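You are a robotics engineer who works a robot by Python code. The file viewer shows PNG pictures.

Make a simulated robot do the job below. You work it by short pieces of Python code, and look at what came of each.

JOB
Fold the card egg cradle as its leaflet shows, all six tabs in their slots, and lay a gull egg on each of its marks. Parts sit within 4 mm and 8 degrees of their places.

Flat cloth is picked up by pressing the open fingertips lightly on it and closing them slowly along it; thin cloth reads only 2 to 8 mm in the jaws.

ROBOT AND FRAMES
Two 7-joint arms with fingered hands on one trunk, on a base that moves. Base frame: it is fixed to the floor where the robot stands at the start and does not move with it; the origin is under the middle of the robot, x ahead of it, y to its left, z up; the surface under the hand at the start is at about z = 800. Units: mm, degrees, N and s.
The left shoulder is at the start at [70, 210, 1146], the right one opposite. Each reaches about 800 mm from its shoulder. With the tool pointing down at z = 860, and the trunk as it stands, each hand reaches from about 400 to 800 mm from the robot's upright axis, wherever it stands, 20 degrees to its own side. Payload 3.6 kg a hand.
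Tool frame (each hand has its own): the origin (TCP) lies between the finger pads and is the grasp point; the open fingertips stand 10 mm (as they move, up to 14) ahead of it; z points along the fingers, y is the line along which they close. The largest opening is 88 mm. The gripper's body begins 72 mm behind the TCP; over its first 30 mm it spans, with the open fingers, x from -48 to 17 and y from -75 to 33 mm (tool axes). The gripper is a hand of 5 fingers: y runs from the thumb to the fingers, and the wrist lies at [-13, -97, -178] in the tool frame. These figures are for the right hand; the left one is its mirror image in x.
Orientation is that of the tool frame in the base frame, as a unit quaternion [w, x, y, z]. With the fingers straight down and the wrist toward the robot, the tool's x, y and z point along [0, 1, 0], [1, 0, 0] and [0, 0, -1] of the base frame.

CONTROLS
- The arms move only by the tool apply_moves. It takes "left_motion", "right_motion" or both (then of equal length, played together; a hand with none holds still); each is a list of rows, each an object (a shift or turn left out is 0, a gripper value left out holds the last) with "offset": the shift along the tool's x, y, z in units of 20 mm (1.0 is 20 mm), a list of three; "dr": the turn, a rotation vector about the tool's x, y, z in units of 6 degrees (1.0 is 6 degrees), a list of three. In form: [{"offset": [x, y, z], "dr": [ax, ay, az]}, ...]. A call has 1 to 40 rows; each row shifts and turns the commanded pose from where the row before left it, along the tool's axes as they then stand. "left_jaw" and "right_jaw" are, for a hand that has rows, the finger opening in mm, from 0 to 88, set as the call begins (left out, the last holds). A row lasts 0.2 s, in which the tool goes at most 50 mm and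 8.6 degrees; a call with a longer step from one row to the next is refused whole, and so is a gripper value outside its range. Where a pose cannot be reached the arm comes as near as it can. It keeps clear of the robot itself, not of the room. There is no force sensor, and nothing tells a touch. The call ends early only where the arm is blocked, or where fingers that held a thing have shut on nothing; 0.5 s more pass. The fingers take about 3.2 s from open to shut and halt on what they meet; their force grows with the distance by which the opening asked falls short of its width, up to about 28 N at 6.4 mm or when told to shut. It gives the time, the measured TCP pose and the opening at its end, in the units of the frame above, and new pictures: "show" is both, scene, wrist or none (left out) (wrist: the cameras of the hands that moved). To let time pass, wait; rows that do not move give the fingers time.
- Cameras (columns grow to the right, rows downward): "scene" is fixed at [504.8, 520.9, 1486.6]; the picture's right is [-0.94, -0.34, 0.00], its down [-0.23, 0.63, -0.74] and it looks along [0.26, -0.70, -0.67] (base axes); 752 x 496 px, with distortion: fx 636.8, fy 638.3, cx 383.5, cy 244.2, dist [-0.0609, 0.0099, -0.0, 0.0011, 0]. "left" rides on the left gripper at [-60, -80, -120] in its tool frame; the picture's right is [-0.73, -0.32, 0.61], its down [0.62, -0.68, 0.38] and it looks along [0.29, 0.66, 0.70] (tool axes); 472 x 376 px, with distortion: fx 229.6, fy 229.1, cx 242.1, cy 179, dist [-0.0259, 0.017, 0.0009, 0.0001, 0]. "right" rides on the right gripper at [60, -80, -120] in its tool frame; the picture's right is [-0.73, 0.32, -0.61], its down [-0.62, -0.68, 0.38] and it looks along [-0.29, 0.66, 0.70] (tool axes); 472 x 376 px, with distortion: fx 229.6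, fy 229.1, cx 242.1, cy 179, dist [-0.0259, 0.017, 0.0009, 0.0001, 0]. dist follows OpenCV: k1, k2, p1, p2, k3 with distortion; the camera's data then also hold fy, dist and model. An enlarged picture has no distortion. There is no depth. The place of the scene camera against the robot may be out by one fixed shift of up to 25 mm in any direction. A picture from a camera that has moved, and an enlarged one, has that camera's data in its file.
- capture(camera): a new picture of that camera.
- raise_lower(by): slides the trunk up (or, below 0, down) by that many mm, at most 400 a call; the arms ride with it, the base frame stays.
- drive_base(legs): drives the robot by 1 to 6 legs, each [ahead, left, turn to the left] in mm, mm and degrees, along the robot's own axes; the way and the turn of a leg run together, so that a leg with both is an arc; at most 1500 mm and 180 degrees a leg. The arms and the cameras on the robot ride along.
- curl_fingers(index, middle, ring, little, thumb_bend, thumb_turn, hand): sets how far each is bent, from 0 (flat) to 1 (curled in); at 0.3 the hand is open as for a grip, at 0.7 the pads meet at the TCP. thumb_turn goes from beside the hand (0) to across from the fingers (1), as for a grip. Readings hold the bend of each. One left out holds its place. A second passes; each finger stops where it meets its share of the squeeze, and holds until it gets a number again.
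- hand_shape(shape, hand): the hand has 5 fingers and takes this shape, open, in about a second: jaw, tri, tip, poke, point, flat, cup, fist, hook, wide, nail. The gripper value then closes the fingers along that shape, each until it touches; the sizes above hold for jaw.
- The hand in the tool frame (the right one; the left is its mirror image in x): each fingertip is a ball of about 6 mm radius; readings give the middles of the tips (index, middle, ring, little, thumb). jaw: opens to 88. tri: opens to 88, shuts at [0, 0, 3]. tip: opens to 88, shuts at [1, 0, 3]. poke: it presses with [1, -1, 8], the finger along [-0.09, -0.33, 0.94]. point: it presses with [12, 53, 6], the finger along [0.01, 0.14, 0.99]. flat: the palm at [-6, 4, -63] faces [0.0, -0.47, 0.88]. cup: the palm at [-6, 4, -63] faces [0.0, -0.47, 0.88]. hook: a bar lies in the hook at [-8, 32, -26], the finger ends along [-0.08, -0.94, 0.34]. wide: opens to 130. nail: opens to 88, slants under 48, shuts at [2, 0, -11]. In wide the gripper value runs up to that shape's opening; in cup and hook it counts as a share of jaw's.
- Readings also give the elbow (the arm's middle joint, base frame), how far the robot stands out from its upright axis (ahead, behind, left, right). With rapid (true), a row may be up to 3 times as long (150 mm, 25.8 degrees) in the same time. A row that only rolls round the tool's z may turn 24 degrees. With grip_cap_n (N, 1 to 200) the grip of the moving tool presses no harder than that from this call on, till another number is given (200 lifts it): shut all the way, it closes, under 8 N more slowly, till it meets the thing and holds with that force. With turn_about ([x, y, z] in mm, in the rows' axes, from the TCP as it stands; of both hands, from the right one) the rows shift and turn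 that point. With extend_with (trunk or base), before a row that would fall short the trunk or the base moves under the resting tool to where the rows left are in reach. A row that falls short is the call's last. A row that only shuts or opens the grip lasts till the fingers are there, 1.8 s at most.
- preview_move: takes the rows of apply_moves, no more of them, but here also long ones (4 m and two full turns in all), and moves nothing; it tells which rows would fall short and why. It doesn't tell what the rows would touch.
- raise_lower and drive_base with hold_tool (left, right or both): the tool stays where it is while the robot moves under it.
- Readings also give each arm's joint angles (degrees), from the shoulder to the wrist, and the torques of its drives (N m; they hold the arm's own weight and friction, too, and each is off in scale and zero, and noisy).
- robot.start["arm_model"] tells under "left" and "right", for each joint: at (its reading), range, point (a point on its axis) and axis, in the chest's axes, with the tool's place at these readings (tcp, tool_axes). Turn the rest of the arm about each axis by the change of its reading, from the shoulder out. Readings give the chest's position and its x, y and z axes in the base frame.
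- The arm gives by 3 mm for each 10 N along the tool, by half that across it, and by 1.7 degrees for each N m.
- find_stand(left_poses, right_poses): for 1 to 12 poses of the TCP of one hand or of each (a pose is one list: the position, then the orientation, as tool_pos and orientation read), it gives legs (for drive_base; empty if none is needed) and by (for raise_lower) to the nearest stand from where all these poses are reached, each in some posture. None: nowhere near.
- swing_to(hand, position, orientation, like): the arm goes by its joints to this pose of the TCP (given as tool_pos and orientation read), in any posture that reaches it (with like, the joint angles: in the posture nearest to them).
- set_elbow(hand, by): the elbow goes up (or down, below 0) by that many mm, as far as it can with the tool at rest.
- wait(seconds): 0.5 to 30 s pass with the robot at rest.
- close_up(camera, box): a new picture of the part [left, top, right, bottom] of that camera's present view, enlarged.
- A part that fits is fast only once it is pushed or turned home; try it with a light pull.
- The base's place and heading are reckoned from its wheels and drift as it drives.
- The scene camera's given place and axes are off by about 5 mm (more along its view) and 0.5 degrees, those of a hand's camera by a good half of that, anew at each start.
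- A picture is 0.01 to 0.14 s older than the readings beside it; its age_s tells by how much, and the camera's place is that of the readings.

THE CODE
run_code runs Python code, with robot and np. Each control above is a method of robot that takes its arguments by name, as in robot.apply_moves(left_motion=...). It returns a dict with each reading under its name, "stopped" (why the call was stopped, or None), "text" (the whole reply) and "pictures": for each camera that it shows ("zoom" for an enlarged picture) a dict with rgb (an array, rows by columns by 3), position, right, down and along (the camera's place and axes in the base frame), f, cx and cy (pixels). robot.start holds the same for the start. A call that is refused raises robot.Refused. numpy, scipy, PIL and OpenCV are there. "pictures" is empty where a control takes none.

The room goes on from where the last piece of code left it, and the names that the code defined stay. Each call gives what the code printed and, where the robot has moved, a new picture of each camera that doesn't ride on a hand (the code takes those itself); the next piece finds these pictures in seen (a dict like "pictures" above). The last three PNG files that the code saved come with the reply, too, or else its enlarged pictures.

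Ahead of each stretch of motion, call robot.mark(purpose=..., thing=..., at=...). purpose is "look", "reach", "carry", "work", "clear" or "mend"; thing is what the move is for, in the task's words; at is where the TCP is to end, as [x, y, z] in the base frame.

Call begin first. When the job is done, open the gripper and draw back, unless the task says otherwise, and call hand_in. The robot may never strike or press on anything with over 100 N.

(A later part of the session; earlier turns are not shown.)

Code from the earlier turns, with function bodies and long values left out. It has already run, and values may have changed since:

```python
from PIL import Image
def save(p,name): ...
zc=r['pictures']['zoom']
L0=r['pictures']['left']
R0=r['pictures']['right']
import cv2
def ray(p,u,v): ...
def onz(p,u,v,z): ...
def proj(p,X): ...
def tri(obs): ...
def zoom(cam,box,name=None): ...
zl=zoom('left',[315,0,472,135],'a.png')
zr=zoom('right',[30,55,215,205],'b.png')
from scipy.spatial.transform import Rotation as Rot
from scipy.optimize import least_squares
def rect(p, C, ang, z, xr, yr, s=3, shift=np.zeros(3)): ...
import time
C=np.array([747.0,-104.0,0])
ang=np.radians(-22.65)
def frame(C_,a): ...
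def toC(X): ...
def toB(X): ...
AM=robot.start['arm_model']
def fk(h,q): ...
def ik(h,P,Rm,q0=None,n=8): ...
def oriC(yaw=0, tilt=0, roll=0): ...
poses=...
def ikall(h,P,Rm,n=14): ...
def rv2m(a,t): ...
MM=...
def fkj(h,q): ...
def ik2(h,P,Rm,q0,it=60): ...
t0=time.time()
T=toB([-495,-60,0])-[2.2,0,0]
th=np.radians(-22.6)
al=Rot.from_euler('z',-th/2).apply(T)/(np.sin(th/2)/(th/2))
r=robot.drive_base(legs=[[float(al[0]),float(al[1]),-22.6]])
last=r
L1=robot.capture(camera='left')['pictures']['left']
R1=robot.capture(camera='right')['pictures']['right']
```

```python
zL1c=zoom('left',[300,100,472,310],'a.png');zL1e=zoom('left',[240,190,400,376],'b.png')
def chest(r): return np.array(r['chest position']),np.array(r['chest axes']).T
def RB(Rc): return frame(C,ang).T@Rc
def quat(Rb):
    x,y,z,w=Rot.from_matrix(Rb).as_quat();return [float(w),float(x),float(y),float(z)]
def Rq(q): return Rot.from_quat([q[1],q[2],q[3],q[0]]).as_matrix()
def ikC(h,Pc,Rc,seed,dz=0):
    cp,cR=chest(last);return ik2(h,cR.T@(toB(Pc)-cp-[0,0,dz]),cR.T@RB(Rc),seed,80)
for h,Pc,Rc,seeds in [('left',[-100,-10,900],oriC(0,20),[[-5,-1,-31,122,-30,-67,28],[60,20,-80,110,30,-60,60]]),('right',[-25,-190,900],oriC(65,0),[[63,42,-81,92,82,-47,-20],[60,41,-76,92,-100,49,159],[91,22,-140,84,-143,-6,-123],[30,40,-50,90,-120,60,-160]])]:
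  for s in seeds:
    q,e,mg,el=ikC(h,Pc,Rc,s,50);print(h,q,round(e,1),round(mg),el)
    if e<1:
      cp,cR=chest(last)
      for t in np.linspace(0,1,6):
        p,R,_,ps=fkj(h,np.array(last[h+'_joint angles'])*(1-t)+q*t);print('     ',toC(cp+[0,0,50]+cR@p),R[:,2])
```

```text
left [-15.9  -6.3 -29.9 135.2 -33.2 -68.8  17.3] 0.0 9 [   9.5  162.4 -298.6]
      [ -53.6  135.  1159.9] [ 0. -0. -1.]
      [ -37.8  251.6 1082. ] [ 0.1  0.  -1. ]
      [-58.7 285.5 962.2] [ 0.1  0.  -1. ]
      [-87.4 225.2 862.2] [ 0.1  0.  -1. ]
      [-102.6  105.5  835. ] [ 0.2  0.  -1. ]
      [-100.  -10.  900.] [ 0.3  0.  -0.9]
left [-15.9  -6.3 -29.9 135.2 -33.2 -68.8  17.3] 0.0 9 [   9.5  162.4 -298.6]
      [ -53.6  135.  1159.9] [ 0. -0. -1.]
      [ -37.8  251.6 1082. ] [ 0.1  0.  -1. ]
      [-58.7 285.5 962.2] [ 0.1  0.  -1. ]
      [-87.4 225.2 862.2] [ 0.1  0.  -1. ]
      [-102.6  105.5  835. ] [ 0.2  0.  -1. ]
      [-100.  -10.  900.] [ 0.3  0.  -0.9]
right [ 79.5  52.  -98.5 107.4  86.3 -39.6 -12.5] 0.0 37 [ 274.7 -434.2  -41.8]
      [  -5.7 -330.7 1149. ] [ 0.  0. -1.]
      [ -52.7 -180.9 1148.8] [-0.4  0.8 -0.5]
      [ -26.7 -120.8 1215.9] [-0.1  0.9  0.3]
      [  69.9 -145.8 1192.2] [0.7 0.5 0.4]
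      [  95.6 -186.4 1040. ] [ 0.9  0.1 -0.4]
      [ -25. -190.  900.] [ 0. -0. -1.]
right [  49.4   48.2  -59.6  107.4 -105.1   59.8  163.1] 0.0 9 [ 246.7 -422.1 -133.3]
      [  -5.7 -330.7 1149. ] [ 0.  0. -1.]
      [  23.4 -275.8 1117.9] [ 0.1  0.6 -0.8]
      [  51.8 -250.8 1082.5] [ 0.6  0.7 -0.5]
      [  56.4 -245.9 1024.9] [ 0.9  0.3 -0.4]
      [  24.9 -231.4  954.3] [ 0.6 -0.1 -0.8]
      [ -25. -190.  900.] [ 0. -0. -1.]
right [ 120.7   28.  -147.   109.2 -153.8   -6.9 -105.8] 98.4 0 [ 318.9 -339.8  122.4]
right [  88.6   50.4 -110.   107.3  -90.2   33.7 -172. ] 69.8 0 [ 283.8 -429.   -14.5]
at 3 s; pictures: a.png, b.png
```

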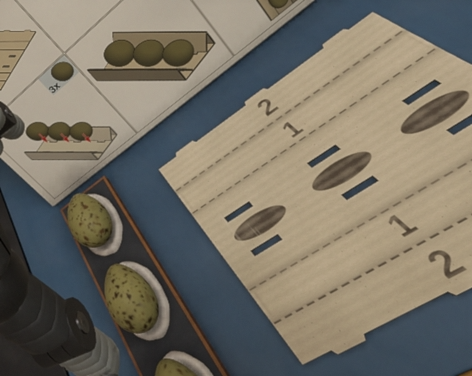

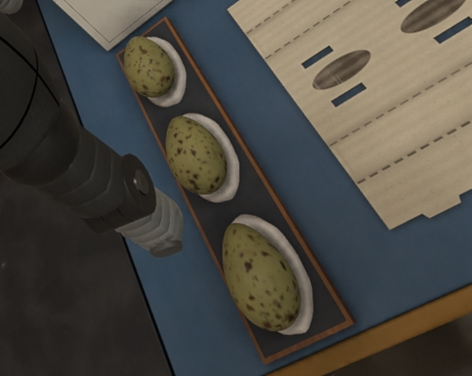

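```python
def selfm(h,Pc,Rc,seed,dz):
    cp,cR=chest(last);P=cR.T@(toB(Pc)-cp-[0,0,dz]);Rm=cR.T@RB(Rc);q=np.array(seed,float);lo,hi=MM[h][5:]
    for q3 in range(-10,-150,-20):
        q[2]=q3
        for k in range(40):
            p,R,J,ps=fkj(h,q);e=np.r_[P-p,200*Rot.from_matrix(Rm@R.T).as_rotvec()];J[:,2]=0
            dq=J.T@np.linalg.solve(J@J.T+0.01*np.eye(6),e);q+=dq*min(1,15/np.abs(dq).max())
        print('    ',q.round(0),round(np.linalg.norm(e),1),round(np.minimum(q-lo,hi-q).min()),ps[3].round(0))
for Pc,tl in [([-85,-20,815],20),([-85,-20,815],0),([-10,-20,880],20),([-10,-20,880],0),([90,-20,815],-20),([0,50,1020],0)]:
    print(Pc,tl);selfm('left',Pc,oriC(0,tl),[-5,-1,-31,122,-30,-67,28],100)
```

```text
[-85, -20, 815] 20
     [-25. -26. -10. 111. -27. -31.  -0.] 0.0 -3 [ -23.   72. -259.]
     [-15.   2. -30. 111. -39. -48.  40.] 0.0 25 [  12.  204. -303.]
     [ -0.  19. -50. 111. -37. -64.  63.] 0.0 17 [  85.  291. -297.]
     [ 16.  28. -70. 111. -31. -74.  80.] 0.0 7 [ 158.  331. -269.]
     [ 34.  31. -90. 111. -24. -81.  94.] 0.0 0 [ 223.  343. -231.]
     [  51.   28. -110.  111.  -15.  -86.  109.] 0.0 -5 [ 282.  331. -185.]
     [  68.   19. -130.  111.   -3.  -89.  128.] 0.0 -8 [ 336.  291. -129.]
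[-85, -20, 815] 0
     [-14. -26. -10. 111. -28. -62.   0.] 0.0 -3 [  30.   73. -273.]
     [ -4.   2. -30. 111. -19. -74.  30.] 0.0 7 [  73.  205. -308.]
     [ 11.  19. -50. 111.  -9. -80.  54.] 0.0 1 [ 143.  291. -287.]
     [ 28.  28. -70. 111.   0. -81.  73.] 0.0 0 [ 209.  331. -246.]
     [ 45.  31. -90. 111.   8. -80.  89.] 0.0 1 [ 265.  343. -196.]
     [  62.   28. -110.  111.   15.  -77.  105.] 0.0 4 [ 314.  331. -140.]
     [  79.   19. -130.  111.   22.  -71.  123.] 0.0 10 [356. 291. -74.]
[-10, -20, 880] 20
     [ -9. -26. -10. 111. -28. -47.   0.] 0.0 -3 [  53.   74. -275.]
     [  1.   2. -30. 111. -28. -61.  34.] 0.0 20 [  98.  205. -306.]
     [ 16.  19. -50. 111. -22. -71.  57.] 0.0 10 [ 167.  291. -280.]
     [ 32.  28. -70. 111. -15. -77.  76.] 0.0 4 [ 228.  331. -233.]
     [ 50.  31. -90. 111.  -7. -80.  92.] 0.0 1 [ 280.  343. -179.]
     [  67.   28. -110.  111.    0.  -81.  108.] 0.0 0 [ 325.  331. -119.]
     [  84.   19. -130.  111.    9.  -80.  126.] 0.0 1 [361. 291. -51.]
[-10, -20, 880] 0
     [  5. -23. -10. 106. -25. -76.   3.] 0.0 0 [ 119.   88. -278.]
     [ 14.   2. -30. 106. -10. -85.  30.] 0.0 -4 [ 165.  208. -292.]
     [ 28.  19. -50. 106.   4. -86.  52.] 0.0 -5 [ 223.  288. -255.]
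     [ 44.  27. -70. 106.  15. -83.  70.] 0.0 -2 [ 272.  327. -199.]
     [ 60.  30. -90. 106.  24. -78.  85.] 0.0 3 [ 311.  338. -139.]
     [  77.   27. -110.  106.   31.  -70.   99.] 0.0 11 [343. 327. -74.]
     [  93.   19. -130.  106.   37.  -60.  115.] 0.0 17 [366. 288.  -4.]
[90, -20, 815] -20
     [ 40. -12. -10.  50.  -7. -75.  16.] 0.0 6 [ 282.  142. -210.]
     [ 43.  -3. -30.  50.  10. -75.  26.] 0.0 6 [ 295.  178. -205.]
     [ 49.   4. -50.  50.  27. -72.  36.] 0.0 9 [ 312.  208. -187.]
     [ 57.   8. -70.  50.  44. -67.  44.] 0.0 14 [ 330.  226. -161.]
     [ 65.   9. -90.  50.  59. -60.  50.] 0.0 21 [ 346.  232. -129.]
     [  73.    8. -110.   50.   76.  -51.   54.] 0.0 30 [360. 226. -96.]
     [  81.    4. -130.   50.   94.  -42.   55.] 0.0 17 [369. 208. -66.]
[0, 50, 1020] 0
     [  23.   -8.  -10.  120.  -11. -107.    5.] 0.0 -26 [ 214.  161. -266.]
     [  33.   19.  -30.  120.   15. -106.   37.] 0.0 -25 [ 250.  298. -232.]
     [ 48.  35. -50. 120.  31. -98.  57.] 0.0 -17 [ 276.  368. -162.]
     [ 65.  43. -70. 120.  40. -89.  70.] 0.0 -8 [293. 398. -95.]
     [ 82.  45. -90. 120.  46. -80.  80.] 0.0 1 [303. 406. -33.]
     [  99.   43. -110.  120.   50.  -70.   89.] 0.0 11 [310. 398.  30.]
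     [ 116.   35. -130.  120.   54.  -57.  100.] 0.0 17 [313. 368.  99.]
at 3 s; pictures: none, as the robot has not moved
```

```python
for h,Pc,Rc,s in [('left',[-70,0,990],oriC(0,25),[-5,-1,-31,122,-30,-67,28]),('right',[-25,-200,970],oriC(65,0),[63,42,-81,92,82,-47,-20])]:
    q,e,mg,el=ikC(h,Pc,Rc,s,130);print(h,q,round(e,1),round(mg),el)
    cp,cR=chest(last)
    for t in np.linspace(0,1,9):
        p,R,_,ps=fkj(h,np.array(last[h+'_joint angles'])*(1-t)+q*t);print('     ',toC(cp+[0,0,130]+cR@p),R[:,2])
print(ikC('left',[95,-20,812],oriC(0,-25),[73,8,-110,50,76,-51,54],130))
```

```text
left [-11.1  -2.5 -28.2 133.  -31.  -65.7  20.6] 0.0 11 [  34.2  183.4 -304.9]
      [ -53.6  135.  1239.9] [ 0. -0. -1.]
      [ -35.4  213.7 1205.9] [ 0.1  0.  -1. ]
      [ -34.   268.5 1147.6] [ 0.1  0.  -1. ]
      [ -42.7  289.6 1076.8] [ 0.2  0.  -1. ]
      [ -55.2  273.8 1007.9] [ 0.2  0.  -1. ]
      [-66.  225.1 955.6] [ 0.2  0.  -1. ]
      [-72.1 153.4 931.5] [ 0.3  0.  -1. ]
      [-72.7  73.  942.7] [ 0.3  0.  -0.9]
      [-70.  -0. 990.] [ 0.4  0.  -0.9]
right [ 77.5  53.1 -97.8 106.6  86.9 -39.1 -15.2] 0.0 37 [ 269.1 -438.1  -47.7]
      [  -5.7 -330.7 1229. ] [ 0.  0. -1.]
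      [ -37.6 -230.8 1212.7] [-0.3  0.5 -0.8]
      [ -55.5 -158.3 1243.5] [-0.4  0.9 -0.3]
      [ -33.6 -126.5 1286.9] [-0.1  1.   0.3]
      [  23.7 -132.3 1298.8] [0.3 0.8 0.5]
      [  83.7 -159.9 1252.7] [0.8 0.4 0.4]
      [ 105.9 -189.  1156.2] [ 1.   0.1 -0.2]
      [  67.  -204.  1046.7] [ 0.6 -0.  -0.8]
      [ -25. -200.  970.] [ 0. -0. -1.]
(array([ 64.8,  -4.2, -99.5,  20.8,  80.5, -53.6,  31.8]), np.float64(0.041549622341651826), np.float64(18.7941983992269), array([ 340.9,  159.7, -132.6]))
at 3 s; pictures: none, as the robot has not moved
```

```python
robot.mark(purpose='reach',thing='card',at=toB([-70,0,1005]).round().tolist())
last=robot.raise_lower(by=125)
last=robot.hand_shape(shape='nail',hand='left')
last=robot.hand_shape(shape='point',hand='right')
last=robot.swing_to(hand='left',position=toB([-70,0,1005]).tolist(),orientation=quat(RB(oriC(0,25))),like=[-8,-2,-28,134,-31,-68,20]);print(last['stopped'])
robot.mark(purpose='reach',thing='card',at=toB([-25,-200,950]).round().tolist())
last=robot.swing_to(hand='right',position=toB([-25,-200,950]).tolist(),orientation=quat(RB(oriC(65,0))),like=[75,52,-95,105,87,-39,-15])
print(last['text'])
L2=robot.capture(camera='left')['pictures']['left'];save(L2,'a.png')
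R2=robot.capture(camera='right')['pictures']['right'];save(R2,'b.png')
```

```text
Traceback (most recent call last):
  File "code17", line 5, in <module>
    last=robot.swing_to(hand='left',position=toB([-70,0,1005]).tolist(),orientation=quat(RB(oriC(0,25))),like=[-8,-2,-28,134,-31,-68,20]);print(last['stopped'])
Refused: it found no way there; nothing moved
at 7 s; pictures: scene
```

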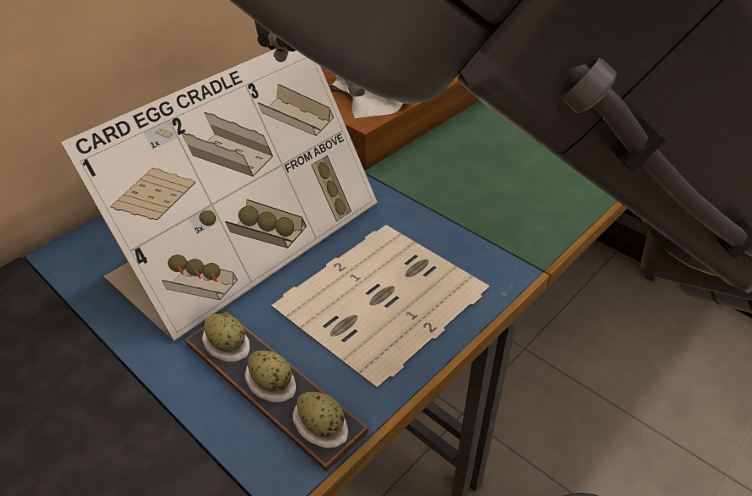

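```python
print(last['text'])
for Pc in ([-70,110,960],[-70,140,960]):
    h='left';q,e,mg,el=ikC(h,Pc,oriC(0,20),[-5,-1,-31,122,-30,-67,28],0);print(h,q,round(e,1),round(mg),el)
    cp,cR=chest(last)
    for t in np.linspace(0,1,9):
        p,R,_,ps=fkj(h,np.array(last[h+'_joint angles'])*(1-t)+q*t);print('     ',toC(cp+cR@p),R[:,2])
```

```text
time: 7.4
left_tool_pos: [750.8, 41.9, 1232.1]
left_orientation: [-0.001, 0.834, 0.552, 0.0]
left_gripper_width: 85.9
left_shape: nail
left_bend: [0.31, 0.93, 0.95, 0.96, 0.3, 0.97]
left_fingertips: [[0.3, 48.1, 1.8], [7.3, -2.7, -39.6], [21.7, -6.1, -46.7], [31.0, -7.4, -50.1], [-0.8, -49.4, 0.5]]
left_joint angles: [-18.0, 131.7, 35.4, 127.5, 93.2, -55.6, 67.2]
left_joint torques: [9.66, 3.68, 3.67, -3.92, -0.54, 0.2, 0.02]
left_elbow: [568.2, 359.9, 1467.1]
right_tool_pos: [617.6, -407.4, 1221.2]
right_orientation: [-0.002, 0.835, 0.551, 0.0]
right_gripper_width: 0.1
right_shape: point
right_bend: [0.26, 0.98, 0.96, 0.95, 0.98, 0.58]
right_fingertips: [[11.2, 55.8, -1.0], [-8.5, -6.7, -46.2], [-21.5, -9.2, -47.0], [-31.1, -8.8, -51.0], [14.9, 27.6, -22.7]]
right_joint angles: [109.0, 66.1, -87.3, 116.3, -102.8, 80.9, -129.0]
right_joint torques: [10.59, -3.58, 6.06, -1.14, -0.23, -0.25, -0.12]
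right_elbow: [264.1, -491.1, 1319.8]
trunk travel left (down, up): [-806.0, 134.0]
robot x, y, heading: [256.8, 32.0, -23.1]
stands out: [568.0, 267.0, 504.0, 546.0]
chest position: [257.6, 29.6, 1270.4]
chest axes: [[0.9199, -0.3922, -0.0022], [0.3922, 0.9199, 0.0003], [0.0019, -0.0011, 1.0]]
left [-13.   13.1 -11.1 136.3  -7.  -66.1  19.2] 0.0 8 [  28.4  274.8 -298.6]
      [ -53.   136.3 1233.7] [ 0.  0. -1.]
      [ -39.7  200.  1208.2] [ 0.1 -0.  -1. ]
      [ -37.1  247.9 1165.7] [ 0.1  0.  -1. ]
      [ -41.7  274.4 1112.9] [ 0.2  0.  -1. ]
      [ -50.   277.1 1057.8] [ 0.2  0.  -1. ]
      [ -58.7  256.9 1008.5] [ 0.2  0.  -1. ]
      [-65.6 217.7 972.6] [ 0.3  0.  -1. ]
      [-69.4 166.  955.5] [ 0.3  0.  -1. ]
      [-70. 110. 960.] [ 0.3  0.  -0.9]
left [-13.4  24.5  -9.8 136.5  -1.8 -64.5  27.2] 0.0 8 [  31.1  333.3 -280.1]
      [ -53.   136.3 1233.7] [ 0.  0. -1.]
      [ -40.2  195.6 1209.7] [ 0.1 -0.  -1. ]
      [ -36.9  241.5 1171.3] [ 0.1  0.  -1. ]
      [ -40.3  269.3 1123.7] [ 0.2  0.  -1. ]
      [ -47.4  276.8 1072.9] [ 0.2  0.  -1. ]
      [ -55.6  264.1 1025.7] [ 0.2  0.  -1. ]
      [-62.9 233.8 988.1] [ 0.3  0.  -1. ]
      [-67.8 190.5 965.1] [ 0.3  0.  -1. ]
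      [-70. 140. 960.] [ 0.3  0.  -0.9]
at 7 s; pictures: none, as the robot has not moved
```

```python
robot.mark(purpose='reach',thing='card',at=toB([-70,110,950]).round().tolist())
last=robot.swing_to(hand='left',position=toB([-70,110,950]).tolist(),orientation=quat(RB(oriC(0,20))),like=[-10,20,-18,134,-7,-66,28]);print(last['stopped'])
robot.mark(purpose='reach',thing='card',at=toB([-25,-200,950]).round().tolist())
try:
    last=robot.swing_to(hand='right',position=toB([-25,-200,950]).tolist(),orientation=quat(RB(oriC(65,0))),like=[75,52,-95,105,87,-39,-15])
except robot.Refused as e: print(e)
print(last['text'])
L2=robot.capture(camera='left')['pictures']['left'];save(L2,'a.png')
R2=robot.capture(camera='right')['pictures']['right'];save(R2,'b.png')
```

```text
None
time: 15.0
left_tool_pos: [725.0, 25.3, 950.6]
left_orientation: [0.144, 0.82, 0.546, 0.095]
left_gripper_width: 85.9
left_shape: nail
left_bend: [0.31, 0.93, 0.95, 0.96, 0.3, 0.97]
left_fingertips: [[0.3, 48.1, 1.8], [7.3, -2.7, -39.6], [21.7, -6.1, -46.7], [31.0, -7.4, -50.1], [-0.8, -49.4, 0.5]]
left_joint angles: [-12.6, 20.4, -14.9, 135.2, -8.0, -64.8, 27.8]
left_joint torques: [4.46, 1.57, 1.34, 4.95, -0.39, 0.54, 0.01]
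left_elbow: [408.2, 300.0, 981.3]
right_tool_pos: [646.8, -280.0, 949.9]
right_orientation: [0.0, 0.404, 0.915, 0.0]
right_gripper_width: 80.6
right_shape: point
right_bend: [0.29, 1.0, 1.0, 1.0, 0.99, 0.87]
right_fingertips: [[12.4, 52.2, 0.3], [-8.1, -6.1, -47.8], [-21.2, -7.5, -52.9], [-31.0, -7.5, -56.0], [14.3, 26.4, -22.5]]
right_joint angles: [71.4, 53.1, -92.5, 105.8, 83.8, -40.3, -15.9]
right_joint torques: [11.81, 1.23, 6.46, 1.57, 0.13, 0.56, -0.08]
right_elbow: [326.9, -476.8, 1203.9]
trunk travel left (down, up): [-806.0, 134.0]
robot x, y, heading: [256.8, 32.1, -23.1]
stands out: [538.0, 267.0, 376.0, 505.0]
chest position: [256.5, 29.7, 1270.4]
chest axes: [[0.9199, -0.3922, -0.002], [0.3922, 0.9199, 0.0003], [0.0017, -0.0011, 1.0]]
at 15 s; pictures: scene, a.png, b.png
```

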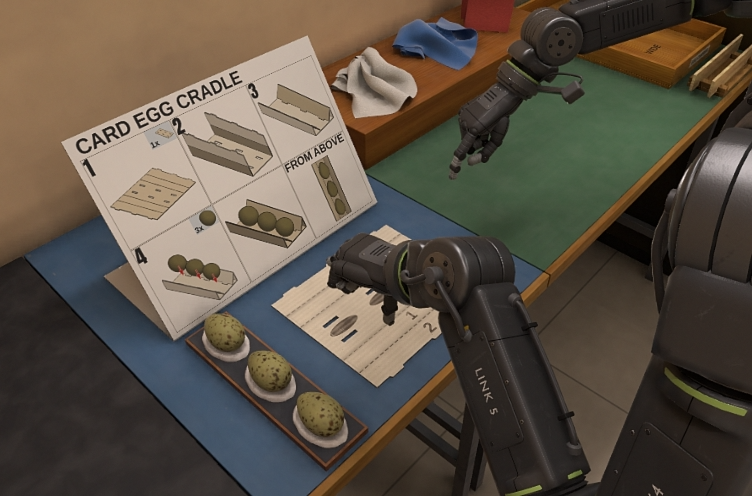

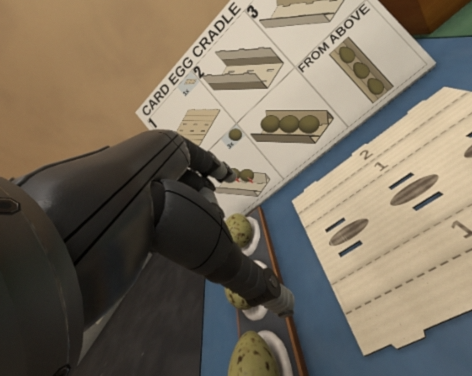

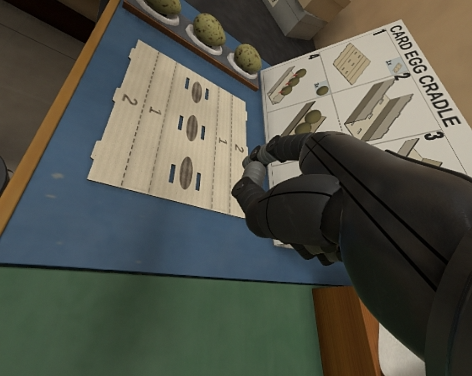

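```python
zL2=zoom('left',[280,80,472,365]);zR2=zoom('right',[75,30,265,225])
ref0=rect(zc,[730.1,-88.5],np.radians(-22.9),801,[-140,140],[-150,150],s=4)
def uv2px(u,v): return [(150-v)*4,(140-u)*4]
HW,HL=105.5,123.9
H=cv2.getPerspectiveTransform(np.float32([[102.5,140],[1093,135.5],[1100.5,978.5],[109,984]]),np.float32([uv2px(HW,HL),uv2px(HW,-HL),uv2px(-HW,-HL),uv2px(-HW,HL)]))
ref=cv2.warpPerspective(ref0,H,(1200,1120));refg=cv2.GaussianBlur(ref[:,:,0].astype(np.float32),(0,0),1.5)
feats=[(0,0,12,30),(0,79.5,12,30),(0,-79.5,12,30),(57,0,19,12),(90,0,12,12),(-57,0,19,12),(-90,0,12,12),(58,100,19,20),(-58,100,19,20),(58,-100,19,20),(-58,-100,19,20)]
def match(p,Cc,a,z,sc=1.0,srch=14):
    im=rect(p,Cc,a,z,[-140,140],[-150,150],s=4);g=im[:,:,0].astype(np.float32);out=[];A=None
    for i,(u,v,hu,hv) in enumerate(feats):
        x,y=map(int,uv2px(u,v));T=refg[y-hu*4:y+hu*4+1,x-hv*4:x+hv*4+1];s=srch*4
        if i>=7:
            if A is None:
                if len(out)<3: break
                A=np.linalg.lstsq(np.array([[o[0],o[1],1] for o in out]),np.array([o[4] for o in out]),rcond=None)[0]
            x,y=map(int,np.array([u,v,1])@A);s=14
        W=g[max(0,y-hu*4-s):y+hu*4+1+s,max(0,x-hv*4-s):x+hv*4+1+s]
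        M=cv2.matchTemplate(W,T,cv2.TM_CCOEFF_NORMED);_,mx,_,l=cv2.minMaxLoc(M)
        if mx<0.75: continue
        xx=x-s+l[0];yy=y-s+l[1]
        X=np.array([Cc[0],Cc[1],z])+(140-yy/4)*np.array([np.cos(a),np.sin(a),0])+(150-xx/4)*np.array([-np.sin(a),np.cos(a),0])
        out.append((u,v,proj(p,X)[0],mx,(xx,yy)))
    return out
views=[('scene',zc,1,[730.1,-88.5]),('left',zl,0,C),('right',zr,0,C),('left',zL1c,1,C),('left',zL2,1,C),('right',zR2,1,C)]
OBS=[]
for cam,p,ep,Cc in views:
    o=match(p,Cc,ang,801);OBS.append((cam,p,ep,o));print(cam,len(o),[(round(140-k[4][1]/4-k[0],1),round(150-k[4][0]/4-k[1],1)) for k in o])
```

```text
scene 11 [(0.2, -0.5), (0.0, -0.5), (0.2, -0.2), (0.2, -0.2), (0.0, 0.0), (0.2, -0.5), (0.2, -0.8), (0.0, -0.2), (0.0, -0.5), (0.2, 0.0), (0.2, -0.5)]
left 10 [(-3.2, 1.2), (-3.0, 2.0), (-3.5, 0.2), (-3.2, 1.0), (-3.0, 0.8), (-3.8, 1.5), (-3.8, 1.5), (-3.0, 2.0), (-3.2, 2.5), (-3.5, -0.2)]
right 11 [(-0.8, -1.0), (0.0, 0.8), (-1.2, -2.5), (0.5, -1.5), (1.2, -2.0), (-2.0, -0.2), (-2.5, 0.0), (1.2, 0.2), (-1.0, 1.8), (-0.5, -4.0), (-3.0, -2.5)]
left 9 [(-5.2, -2.2), (-4.5, -1.0), (-4.5, -2.8), (-4.0, -2.8), (-6.0, -2.0), (-6.2, -1.5), (-3.8, -1.2), (-5.2, -0.5), (-5.0, -4.2)]
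left 7 [(-2.5, -1.8), (-1.8, -0.5), (-1.8, -2.2), (-1.0, -2.5), (-0.8, -0.5), (-2.8, 0.5), (-2.5, -2.5)]
right 11 [(-2.8, -4.8), (-1.8, -2.8), (-3.5, -7.0), (-1.2, -5.5), (-0.2, -6.0), (-4.2, -4.0), (-5.2, -3.2), (0.0, -3.2), (-3.0, -1.2), (-2.5, -8.8), (-5.5, -7.0)]
at 15 s; pictures: 038_zoom.png, 039_zoom.png
```

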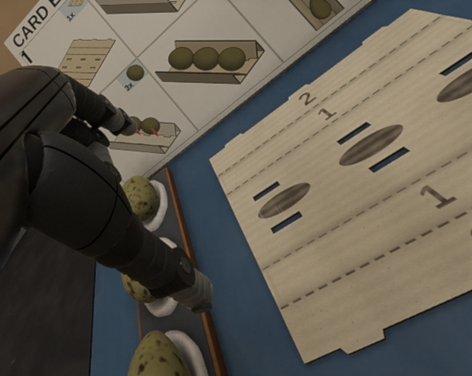

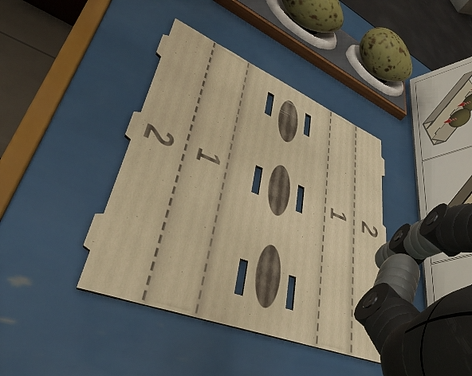

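```python
def corr(p,e):
    A=np.array([p['right'],p['down'],p['along']]).T;A2=A@Rot.from_rotvec(np.radians(e[3:6])).as_matrix()
    q=dict(p);q['position']=np.array(p['position'])+A@e[:3];q['right'],q['down'],q['along']=A2.T;return q
def bundle(OBS):
    n=len(OBS)
    def f(x):
        E={'scene':x[8:14],'left':x[14:20],'right':x[20:26]};res=[]
        for i,(cam,p,ep,o) in enumerate(OBS):
            pv=x[26+6*i:32+6*i];c=np.array([747,-104,800.])+x[:3];a=np.radians(-22.65+x[3]);s=1+x[4]/100
            if ep==0: c=c+[x[5],x[6],0];a+=np.radians(x[7])
            X=np.array([[k[0]*s,k[1]*s,0] for k in o])@frame(0,a)+c
            d=np.linalg.norm(c-p['position'])
            res+=list(((proj(corr(p,E[cam]+pv),X)-np.array([k[2] for k in o]))*d/p['f']/0.25).ravel())+list(pv/[.6,.6,.6,.12,.12,.12])
        res+=list(x[5:8]/[4,4,.5])+list(E['scene']/[20,20,20,.4,.4,.4])+list(E['left']/[2,2,3,.25,.25,.25])+list(E['right']/[2,2,3,.25,.25,.25])
        return np.array(res)
    r=least_squares(f,np.zeros(26+6*n));sd=np.sqrt(np.diag(np.linalg.inv(r.jac.T@r.jac)))
    with np.printoptions(precision=2): print(r.cost,len(r.fun),'\n',r.x[:8],sd[:8],'\n',r.x[8:26].reshape(3,6),'\n',r.x[26:].reshape(-1,6))
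    return r.x
x=bundle(OBS)
```

```text
30.610787147246263 175 
 [-4.53 -2.36  3.57 -0.34  1.45  5.21  2.26  0.03] [1.36 1.29 2.03 0.16 0.39 1.04 1.01 0.11] 
 [[-10.6  -14.73   0.12   0.11   0.3    0.29]
 [ -0.09  -1.51  -2.15   0.16  -0.1   -0.12]
 [  0.42  -1.65   3.43   0.24  -0.01  -0.19]] 
 [[-0.01 -0.01  0.    0.01  0.03  0.03]
 [ 0.06  0.14  0.01  0.07 -0.09  0.01]
 [ 0.13  0.04 -0.05  0.04 -0.02  0.05]
 [ 0.04 -0.34  0.16 -0.03 -0.07 -0.02]
 [-0.11  0.07 -0.26 -0.    0.14 -0.02]
 [-0.09 -0.18  0.19  0.02  0.02 -0.1 ]]
at 15 s; pictures: none, as the robot has not moved
```

```python
C=np.array([742.5,-106.4,0]);ang=np.radians(-23.0)
E={'scene':x[8:14],'left':x[14:20],'right':x[20:26]}
def meas(h,r=None):
    r=r or last;return toC(r[h+'_tool_pos']),frame(C,ang)@Rq(r[h+'_orientation'])
cmd={h:meas(h) for h in('left','right')}
def tips(h):
    P,R=meas(h);return P+np.array(last[h+'_fingertips'])@R.T
def path(h,wps,step=30,rstep=7):
    P,R=cmd[h];out=[]
    for w in wps:
        P2,R2=np.array(w[0],float),w[1];st=w[2] if len(w)>2 else step
        rv=Rot.from_matrix(R.T@R2).as_rotvec();n=max(1,int(np.ceil(np.linalg.norm(P2-P)/st)),int(np.ceil(np.degrees(np.linalg.norm(rv))/rstep)))
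        for k in range(1,n+1): out.append((P+(P2-P)*k/n,R@Rot.from_rotvec(rv*k/n).as_matrix()))
        P,R=P2,R2
    return out
def rows(h,ps):
    P,R=cmd[h];out=[]
    for P2,R2 in ps:
        out.append({'offset':(R.T@(P2-P)/20).tolist(),'dr':(np.degrees(Rot.from_matrix(R.T@R2).as_rotvec())/6).tolist()});P,R=P2,R2
    return out
def move(left=None,right=None,step=30,rstep=7,preview=False,**kw):
    global last
    ps={h:path(h,w,step,rstep) for h,w in(('left',left),('right',right)) if w}
    n=max(len(p) for p in ps.values())
    for h in ps: ps[h]+= [ps[h][-1]]*(n-len(ps[h]))
    a={h+'_motion':rows(h,ps[h]) for h in ps}
    if preview: print(robot.preview_move(**a)['text']);return
    last=robot.apply_moves(**a,**kw)
    for h in ps: cmd[h]=ps[h][-1]
    if last['stopped'] or 'short' in last['text']: print('STOPPED',last['stopped'],last['text'][-400:])
    for h in ps: rep(h)
def rep(h):
    P,R=meas(h);T=tips(h)
    print(h,'P',P,'err',P-cmd[h][0],np.degrees(Rot.from_matrix(R@cmd[h][1].T).as_rotvec()),'w',last[h+'_gripper_width'],'\n   idx',T[0],'thumb',T[4],'local',last[h+'_fingertips'][0],last[h+'_fingertips'][4],'\n   tq',last[h+'_joint torques'],'q',last[h+'_joint angles'])
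def at(X,R,loc): return np.array(X,float)-R@np.array(loc,float)
def cap(cam,name=None):
    p=robot.capture(camera=cam)['pictures'][cam]
    if name: save(p,name)
    return corr(p,E[cam])
def cz(cam,box,name=None): return corr(zoom(cam,box,name),E[cam])
RH=oriC(65,0);IDXR=[12.4,52.2,0.3]
RL=oriC(0,18)
wl=[(at([-124,-20,835],RL,[0,-30,-2]),RL)];wr=[(at([0,-111,820],RH,IDXR),RH,22)]
move(left=wl,right=wr,preview=True)
robot.mark(purpose='reach',thing='card',at=toB(wl[0][0]).round().tolist())
move(left=wl,right=wr,left_jaw=42)
p=cap('left','a.png');p=cap('right','b.png')
```

```text
every row is in reach
left fingertips at the last pose, as now bent (base frame): [[690.0, -107.0, 855.0], [637.0, -76.0, 878.0], [637.0, -62.0, 883.0], [639.0, -51.0, 888.0], [604.0, -70.0, 825.0]]
right fingertips at the last pose, as now bent (base frame): [[699.0, -208.0, 821.0], [669.0, -262.0, 869.0], [677.0, -273.0, 874.0], [683.0, -280.0, 877.0], [678.0, -223.0, 844.0]]
left P [-95.3 -19.5 839.7] err [-0.4  0.5 -2.7] [ 0.1 -0.  -0.1] w 42.2 
   idx [-73.  -19.4 857.2] thumb [-125.2  -19.6  841.5] local [0.2, 26.6, -9.8] [-0.2, -27.9, -11.0] 
   tq [4.12, -0.82, 0.43, 5.32, -0.59, 0.37, 0.0] q [-9.3, 12.3, -41.1, 113.2, -37.8, -59.1, 51.8]
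right P [  -8.  -164.7  820.8] err [ 2.8 -1.2  0.5] [0.  0.  0.4] w 80.6 
   idx [   2.5 -112.1  820.5] thumb [ -10.  -134.8  843.3] local [12.4, 52.2, 0.3] [14.3, 26.4, -22.5] 
   tq [12.69, 1.25, 5.29, 1.97, 0.18, 0.56, -0.07] q [60.1, 39.3, -97.1, 86.0, 81.5, -27.8, -22.6]
at 18 s; pictures: scene, a.png, b.png
```

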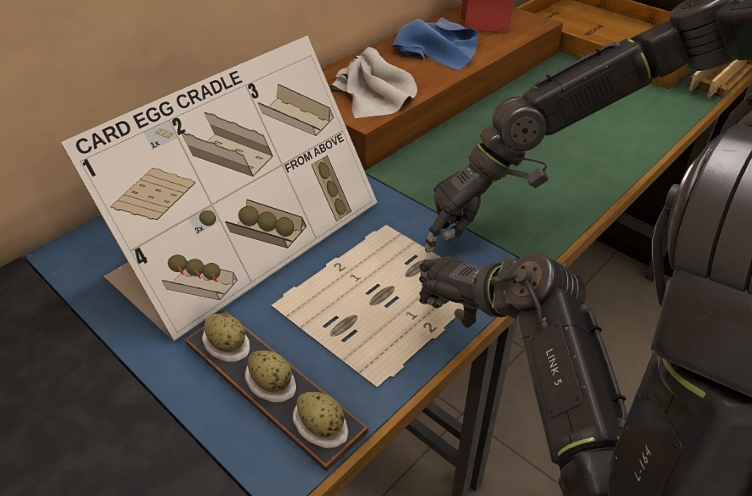

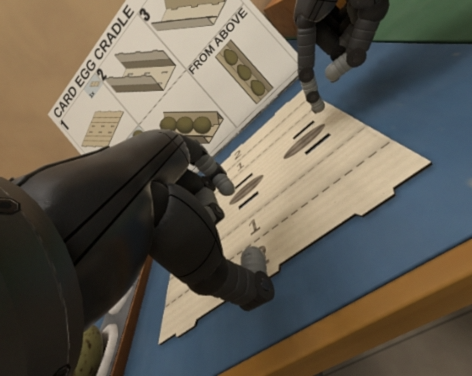

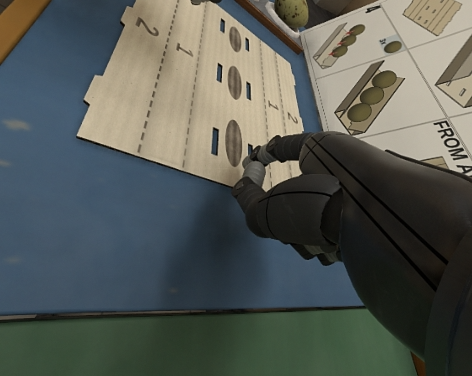

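```python
def draw(p,pts,name,lines=(),up=2):
    im=np.ascontiguousarray(np.asarray(p['rgb']).astype(np.uint8));im=cv2.resize(im,None,fx=up,fy=up,interpolation=cv2.INTER_CUBIC)
    im=(255*(im/255.)**0.7).astype(np.uint8)
    if len(pts):
        for u,v in (proj(p,toB(pts))+.5)*up-.5: cv2.circle(im,(int(round(u)),int(round(v))),3,(255,0,0),-1)
    for L in lines:
        q=((proj(p,toB(L))+.5)*up-.5).round().astype(np.int32);cv2.polylines(im,[q],False,(0,255,255),1,cv2.LINE_AA)
    Image.fromarray(im).save(name)
za=cz('left',[195,150,305,320]);draw(za,tips('left')[[0,4]],'a.png')
zb=cz('scene',[405,215,505,335]);draw(zb,np.r_[tips('left')[[0,4]],tips('right')[[0,4]]],'b.png',up=1.5)
zd=cz('left',[270,40,370,170]);draw(zd,np.r_[tips('right')[[0,4]],[[0,-80.6,803]]],'c.png')
```

```text
at 18 s; pictures: a.png, b.png, c.png
```

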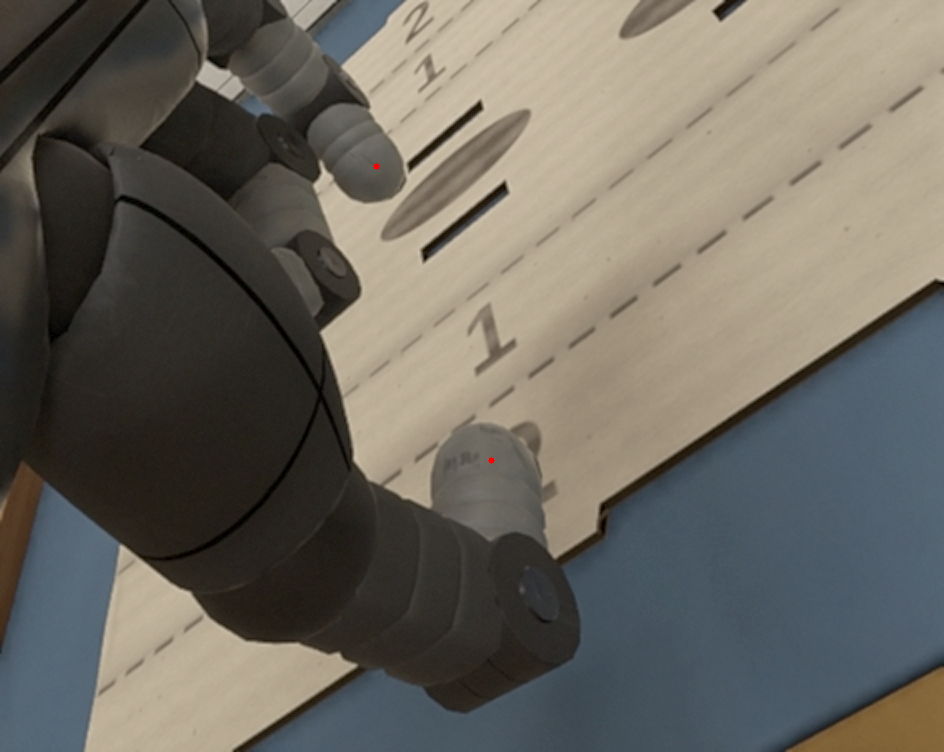

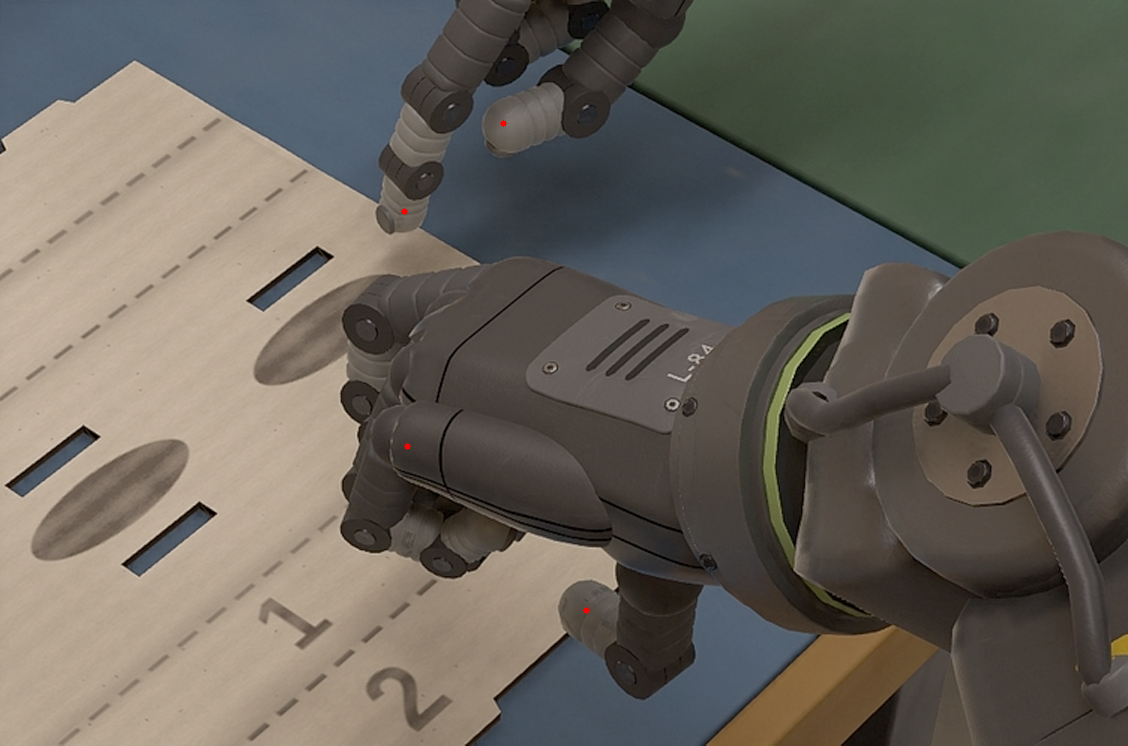

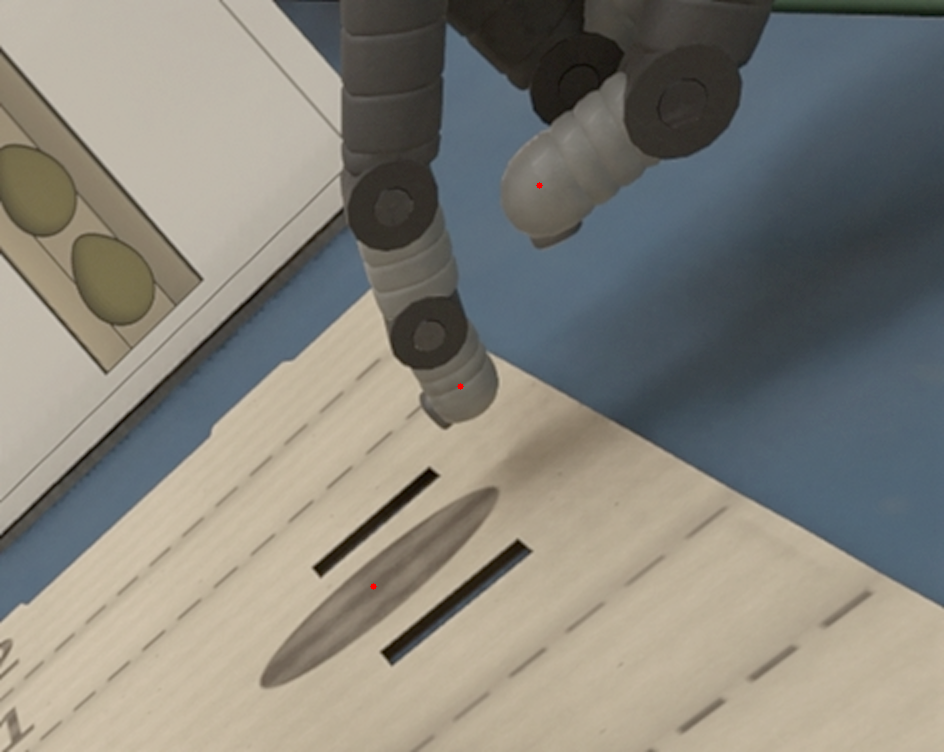

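```python
def onplane(p,u,v,k,val):
    o,d=ray(p,u,v);o=toC(o);d=frame(C,ang)@d;return o+d*(val-o[k])/d[k]
T=tips('left')
for w in (7,8,9):
    a=onplane(za,540/2,595/2,1,T[4][1]-w);b=onplane(zb,628/1.5,672/1.5,1,T[4][1]+w);c=onplane(za,347/2,78/2,1,T[0][1]-w+1)
    print(w,a-T[4],b-T[4],c-T[0])
print(onplane(za,491/2,460/2,1,T[4][1])-T[4], 'thumb r',55/2/za['f']*((toB(T[4])-za['position'])@za['along']),'idx r',36/2/za['f']*((toB(T[0])-za['position'])@za['along']))
def side(p,v,ur,zr,name,s=10,pts=()):
    us=np.arange(ur[0],ur[1],1/s);zs=np.arange(zr[1],zr[0],-1/s);U,Z=np.meshgrid(us,zs)
    uv=proj(p,toB(np.c_[U.ravel(),np.full(U.size,v),Z.ravel()])).astype(np.float32)
    im=cv2.remap(np.asarray(p['rgb']).astype(np.uint8),uv[:,0].reshape(U.shape),uv[:,1].reshape(U.shape),cv2.INTER_CUBIC);im=(255*(im/255.)**0.65).astype(np.uint8)
    for k in range(ur[0],ur[1],10): X=int((k-ur[0])*s);cv2.line(im,(X,0),(X,10),(255,255,0));cv2.putText(im,str(k),(X-10,22),0,.4,(255,255,0))
    for k in range(zr[0],zr[1],10): Y=int((zr[1]-k)*s);cv2.line(im,(0,Y),(10,Y),(255,255,0));cv2.putText(im,str(k),(12,Y+4),0,.4,(255,255,0))
    for k in range(ur[0],ur[1],10):
        for j in range(zr[0],zr[1],10): cv2.circle(im,(int((k-ur[0])*s),int((zr[1]-j)*s)),1,(0,255,255),-1)
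    for q in pts: cv2.circle(im,(int((q[0]-ur[0])*s),int((zr[1]-q[2])*s)),3,(255,0,0),-1)
    Image.fromarray(im).save(name)
side(za,T[4][1],[-170,-40],[820,900],'a.png',s=8,pts=T[[0,4]])
ze_=cz('left',[300,90,335,120]);draw(ze_,tips('right')[[0]],'b.png')
ze_=cz('left',[315,45,365,90]);draw(ze_,tips('right')[[4]],'c.png')
```

```text
7 [-25.3  -7.    6.3] [-17.1   7.   -1.6] [ 7.1 -6.  12. ]
8 [-26.4  -8.    7.9] [-17.8   8.   -0.3] [ 4.4 -7.  13.1]
9 [-27.6  -9.    9.5] [-18.4   9.    1. ] [ 1.7 -8.  14.2]
[ 0.  -0.  -0.2] thumb r 7.0535009108383155 idx r 5.935665780426728
at 18 s; pictures: a.png, b.png, c.png
```

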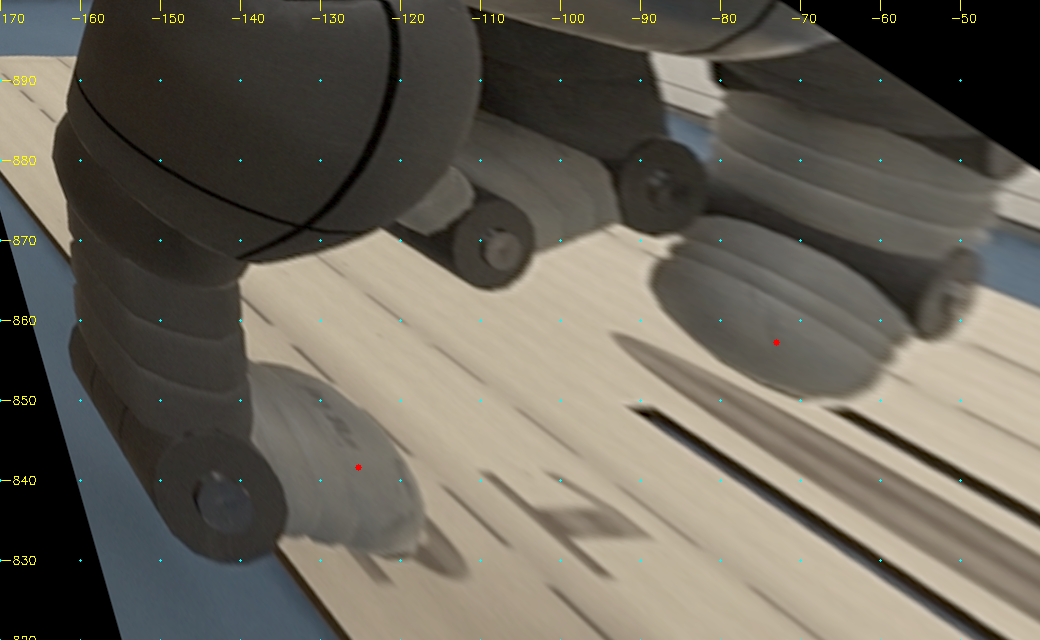

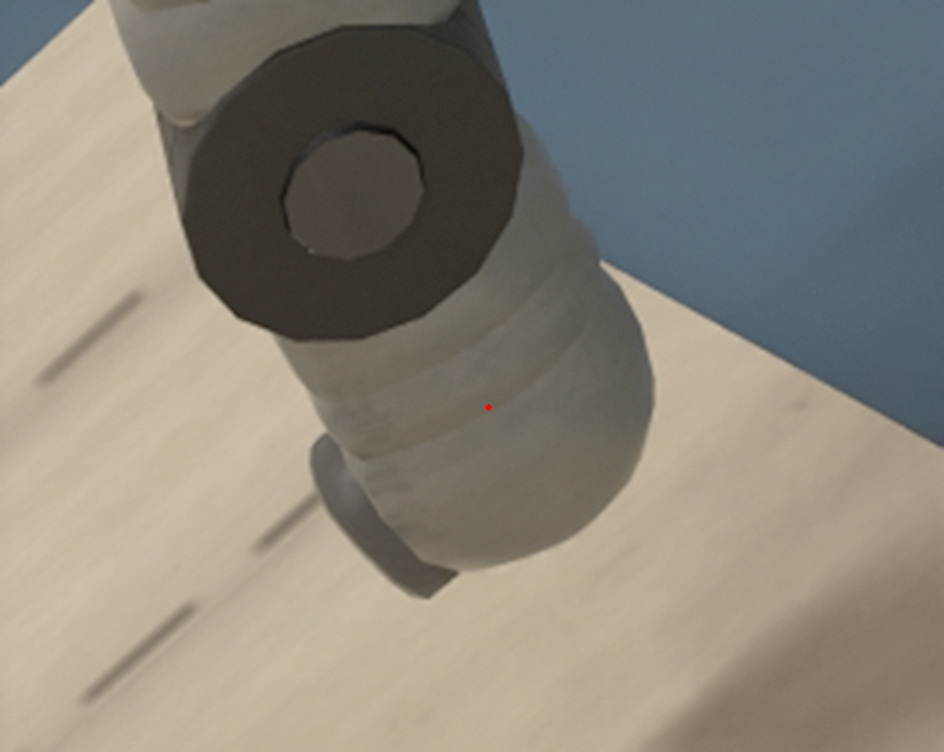

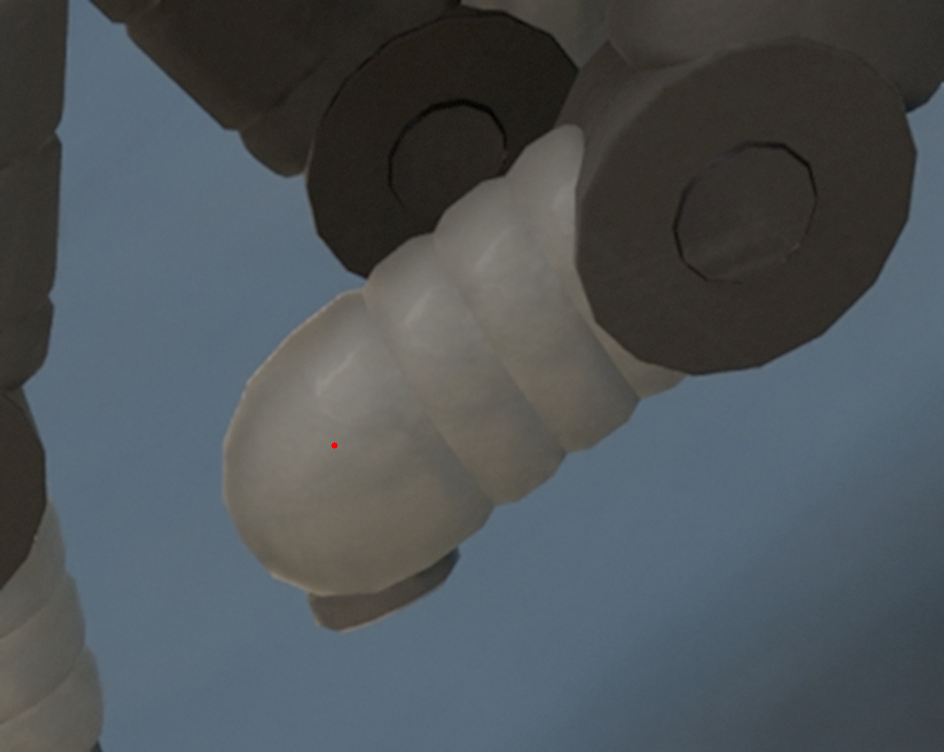

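```python
def force(h,tq0):
    cp,cR=chest(last);p,R,J,ps=fkj(h,last[h+'_joint angles']);Jv=J[:3]*180/np.pi/1000
    w=1/np.array([.6,.5,.3,.3,.1,.08,.05]);F=np.linalg.lstsq(Jv.T*w[:,None],(np.array(last[h+'_joint torques'])-tq0)*w,rcond=None)[0]
    return frame(C,ang)@cR@F
tq0={h:np.array(last[h+'_joint torques']) for h in cmd}
def rel(h,d,R=None,st=None):
    w=(cmd[h][0]+np.array(d,float),cmd[h][1] if R is None else R);return w+((st,) if st else ())
robot.mark(purpose='reach',thing='card',at=toB(cmd['left'][0]+[3,0,-32]).round().tolist())
move(left=[rel('left',[3,0,-24],st=12),rel('left',[3,0,-32],st=4)],right=[rel('right',[-2,0,-8],st=4.2),rel('right',[-2,0,-13],st=2.5)])
for h in cmd: print(h,force(h,tq0[h]))
za=cz('left',[195,190,330,330]);draw(za,tips('left')[[0,4]],'a.png')
zb=cz('scene',[395,225,495,345]);draw(zb,np.r_[tips('left')[[0,4]],tips('right')[[0,4]]],'b.png',up=1.5)
```

```text
left P [-91.9 -19.5 810.2] err [-0.   0.5 -0.2] [ 0.1 -0.  -0.1] w 42.2 
   idx [-69.6 -19.4 827.7] thumb [-121.8  -19.7  812. ] local [0.2, 26.6, -9.8] [-0.2, -27.9, -11.0] 
   tq [4.32, -0.95, 0.38, 5.23, -0.6, 0.38, 0.03] q [-9.2, 11.5, -40.6, 106.7, -40.2, -54.1, 55.6]
right P [ -12.4 -161.3  808.2] err [0.4 2.3 0.9] [ 0.1 -0.   0.4] w 0.0 
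   idx [  -1.9 -108.6  808. ] thumb [ -14.4 -131.3  830.8] local [12.4, 52.2, 0.3] [14.3, 26.4, -22.5] 
   tq [12.21, 1.29, 5.1, 1.95, 0.25, 0.4, -0.14] q [58.6, 38.4, -97.2, 84.4, 81.5, -26.5, -23.6]
left [ 0.4 -0.2 -0.3]
right [-0.6 -0.4 -0.2]
at 19 s; pictures: scene, a.png, b.png
```

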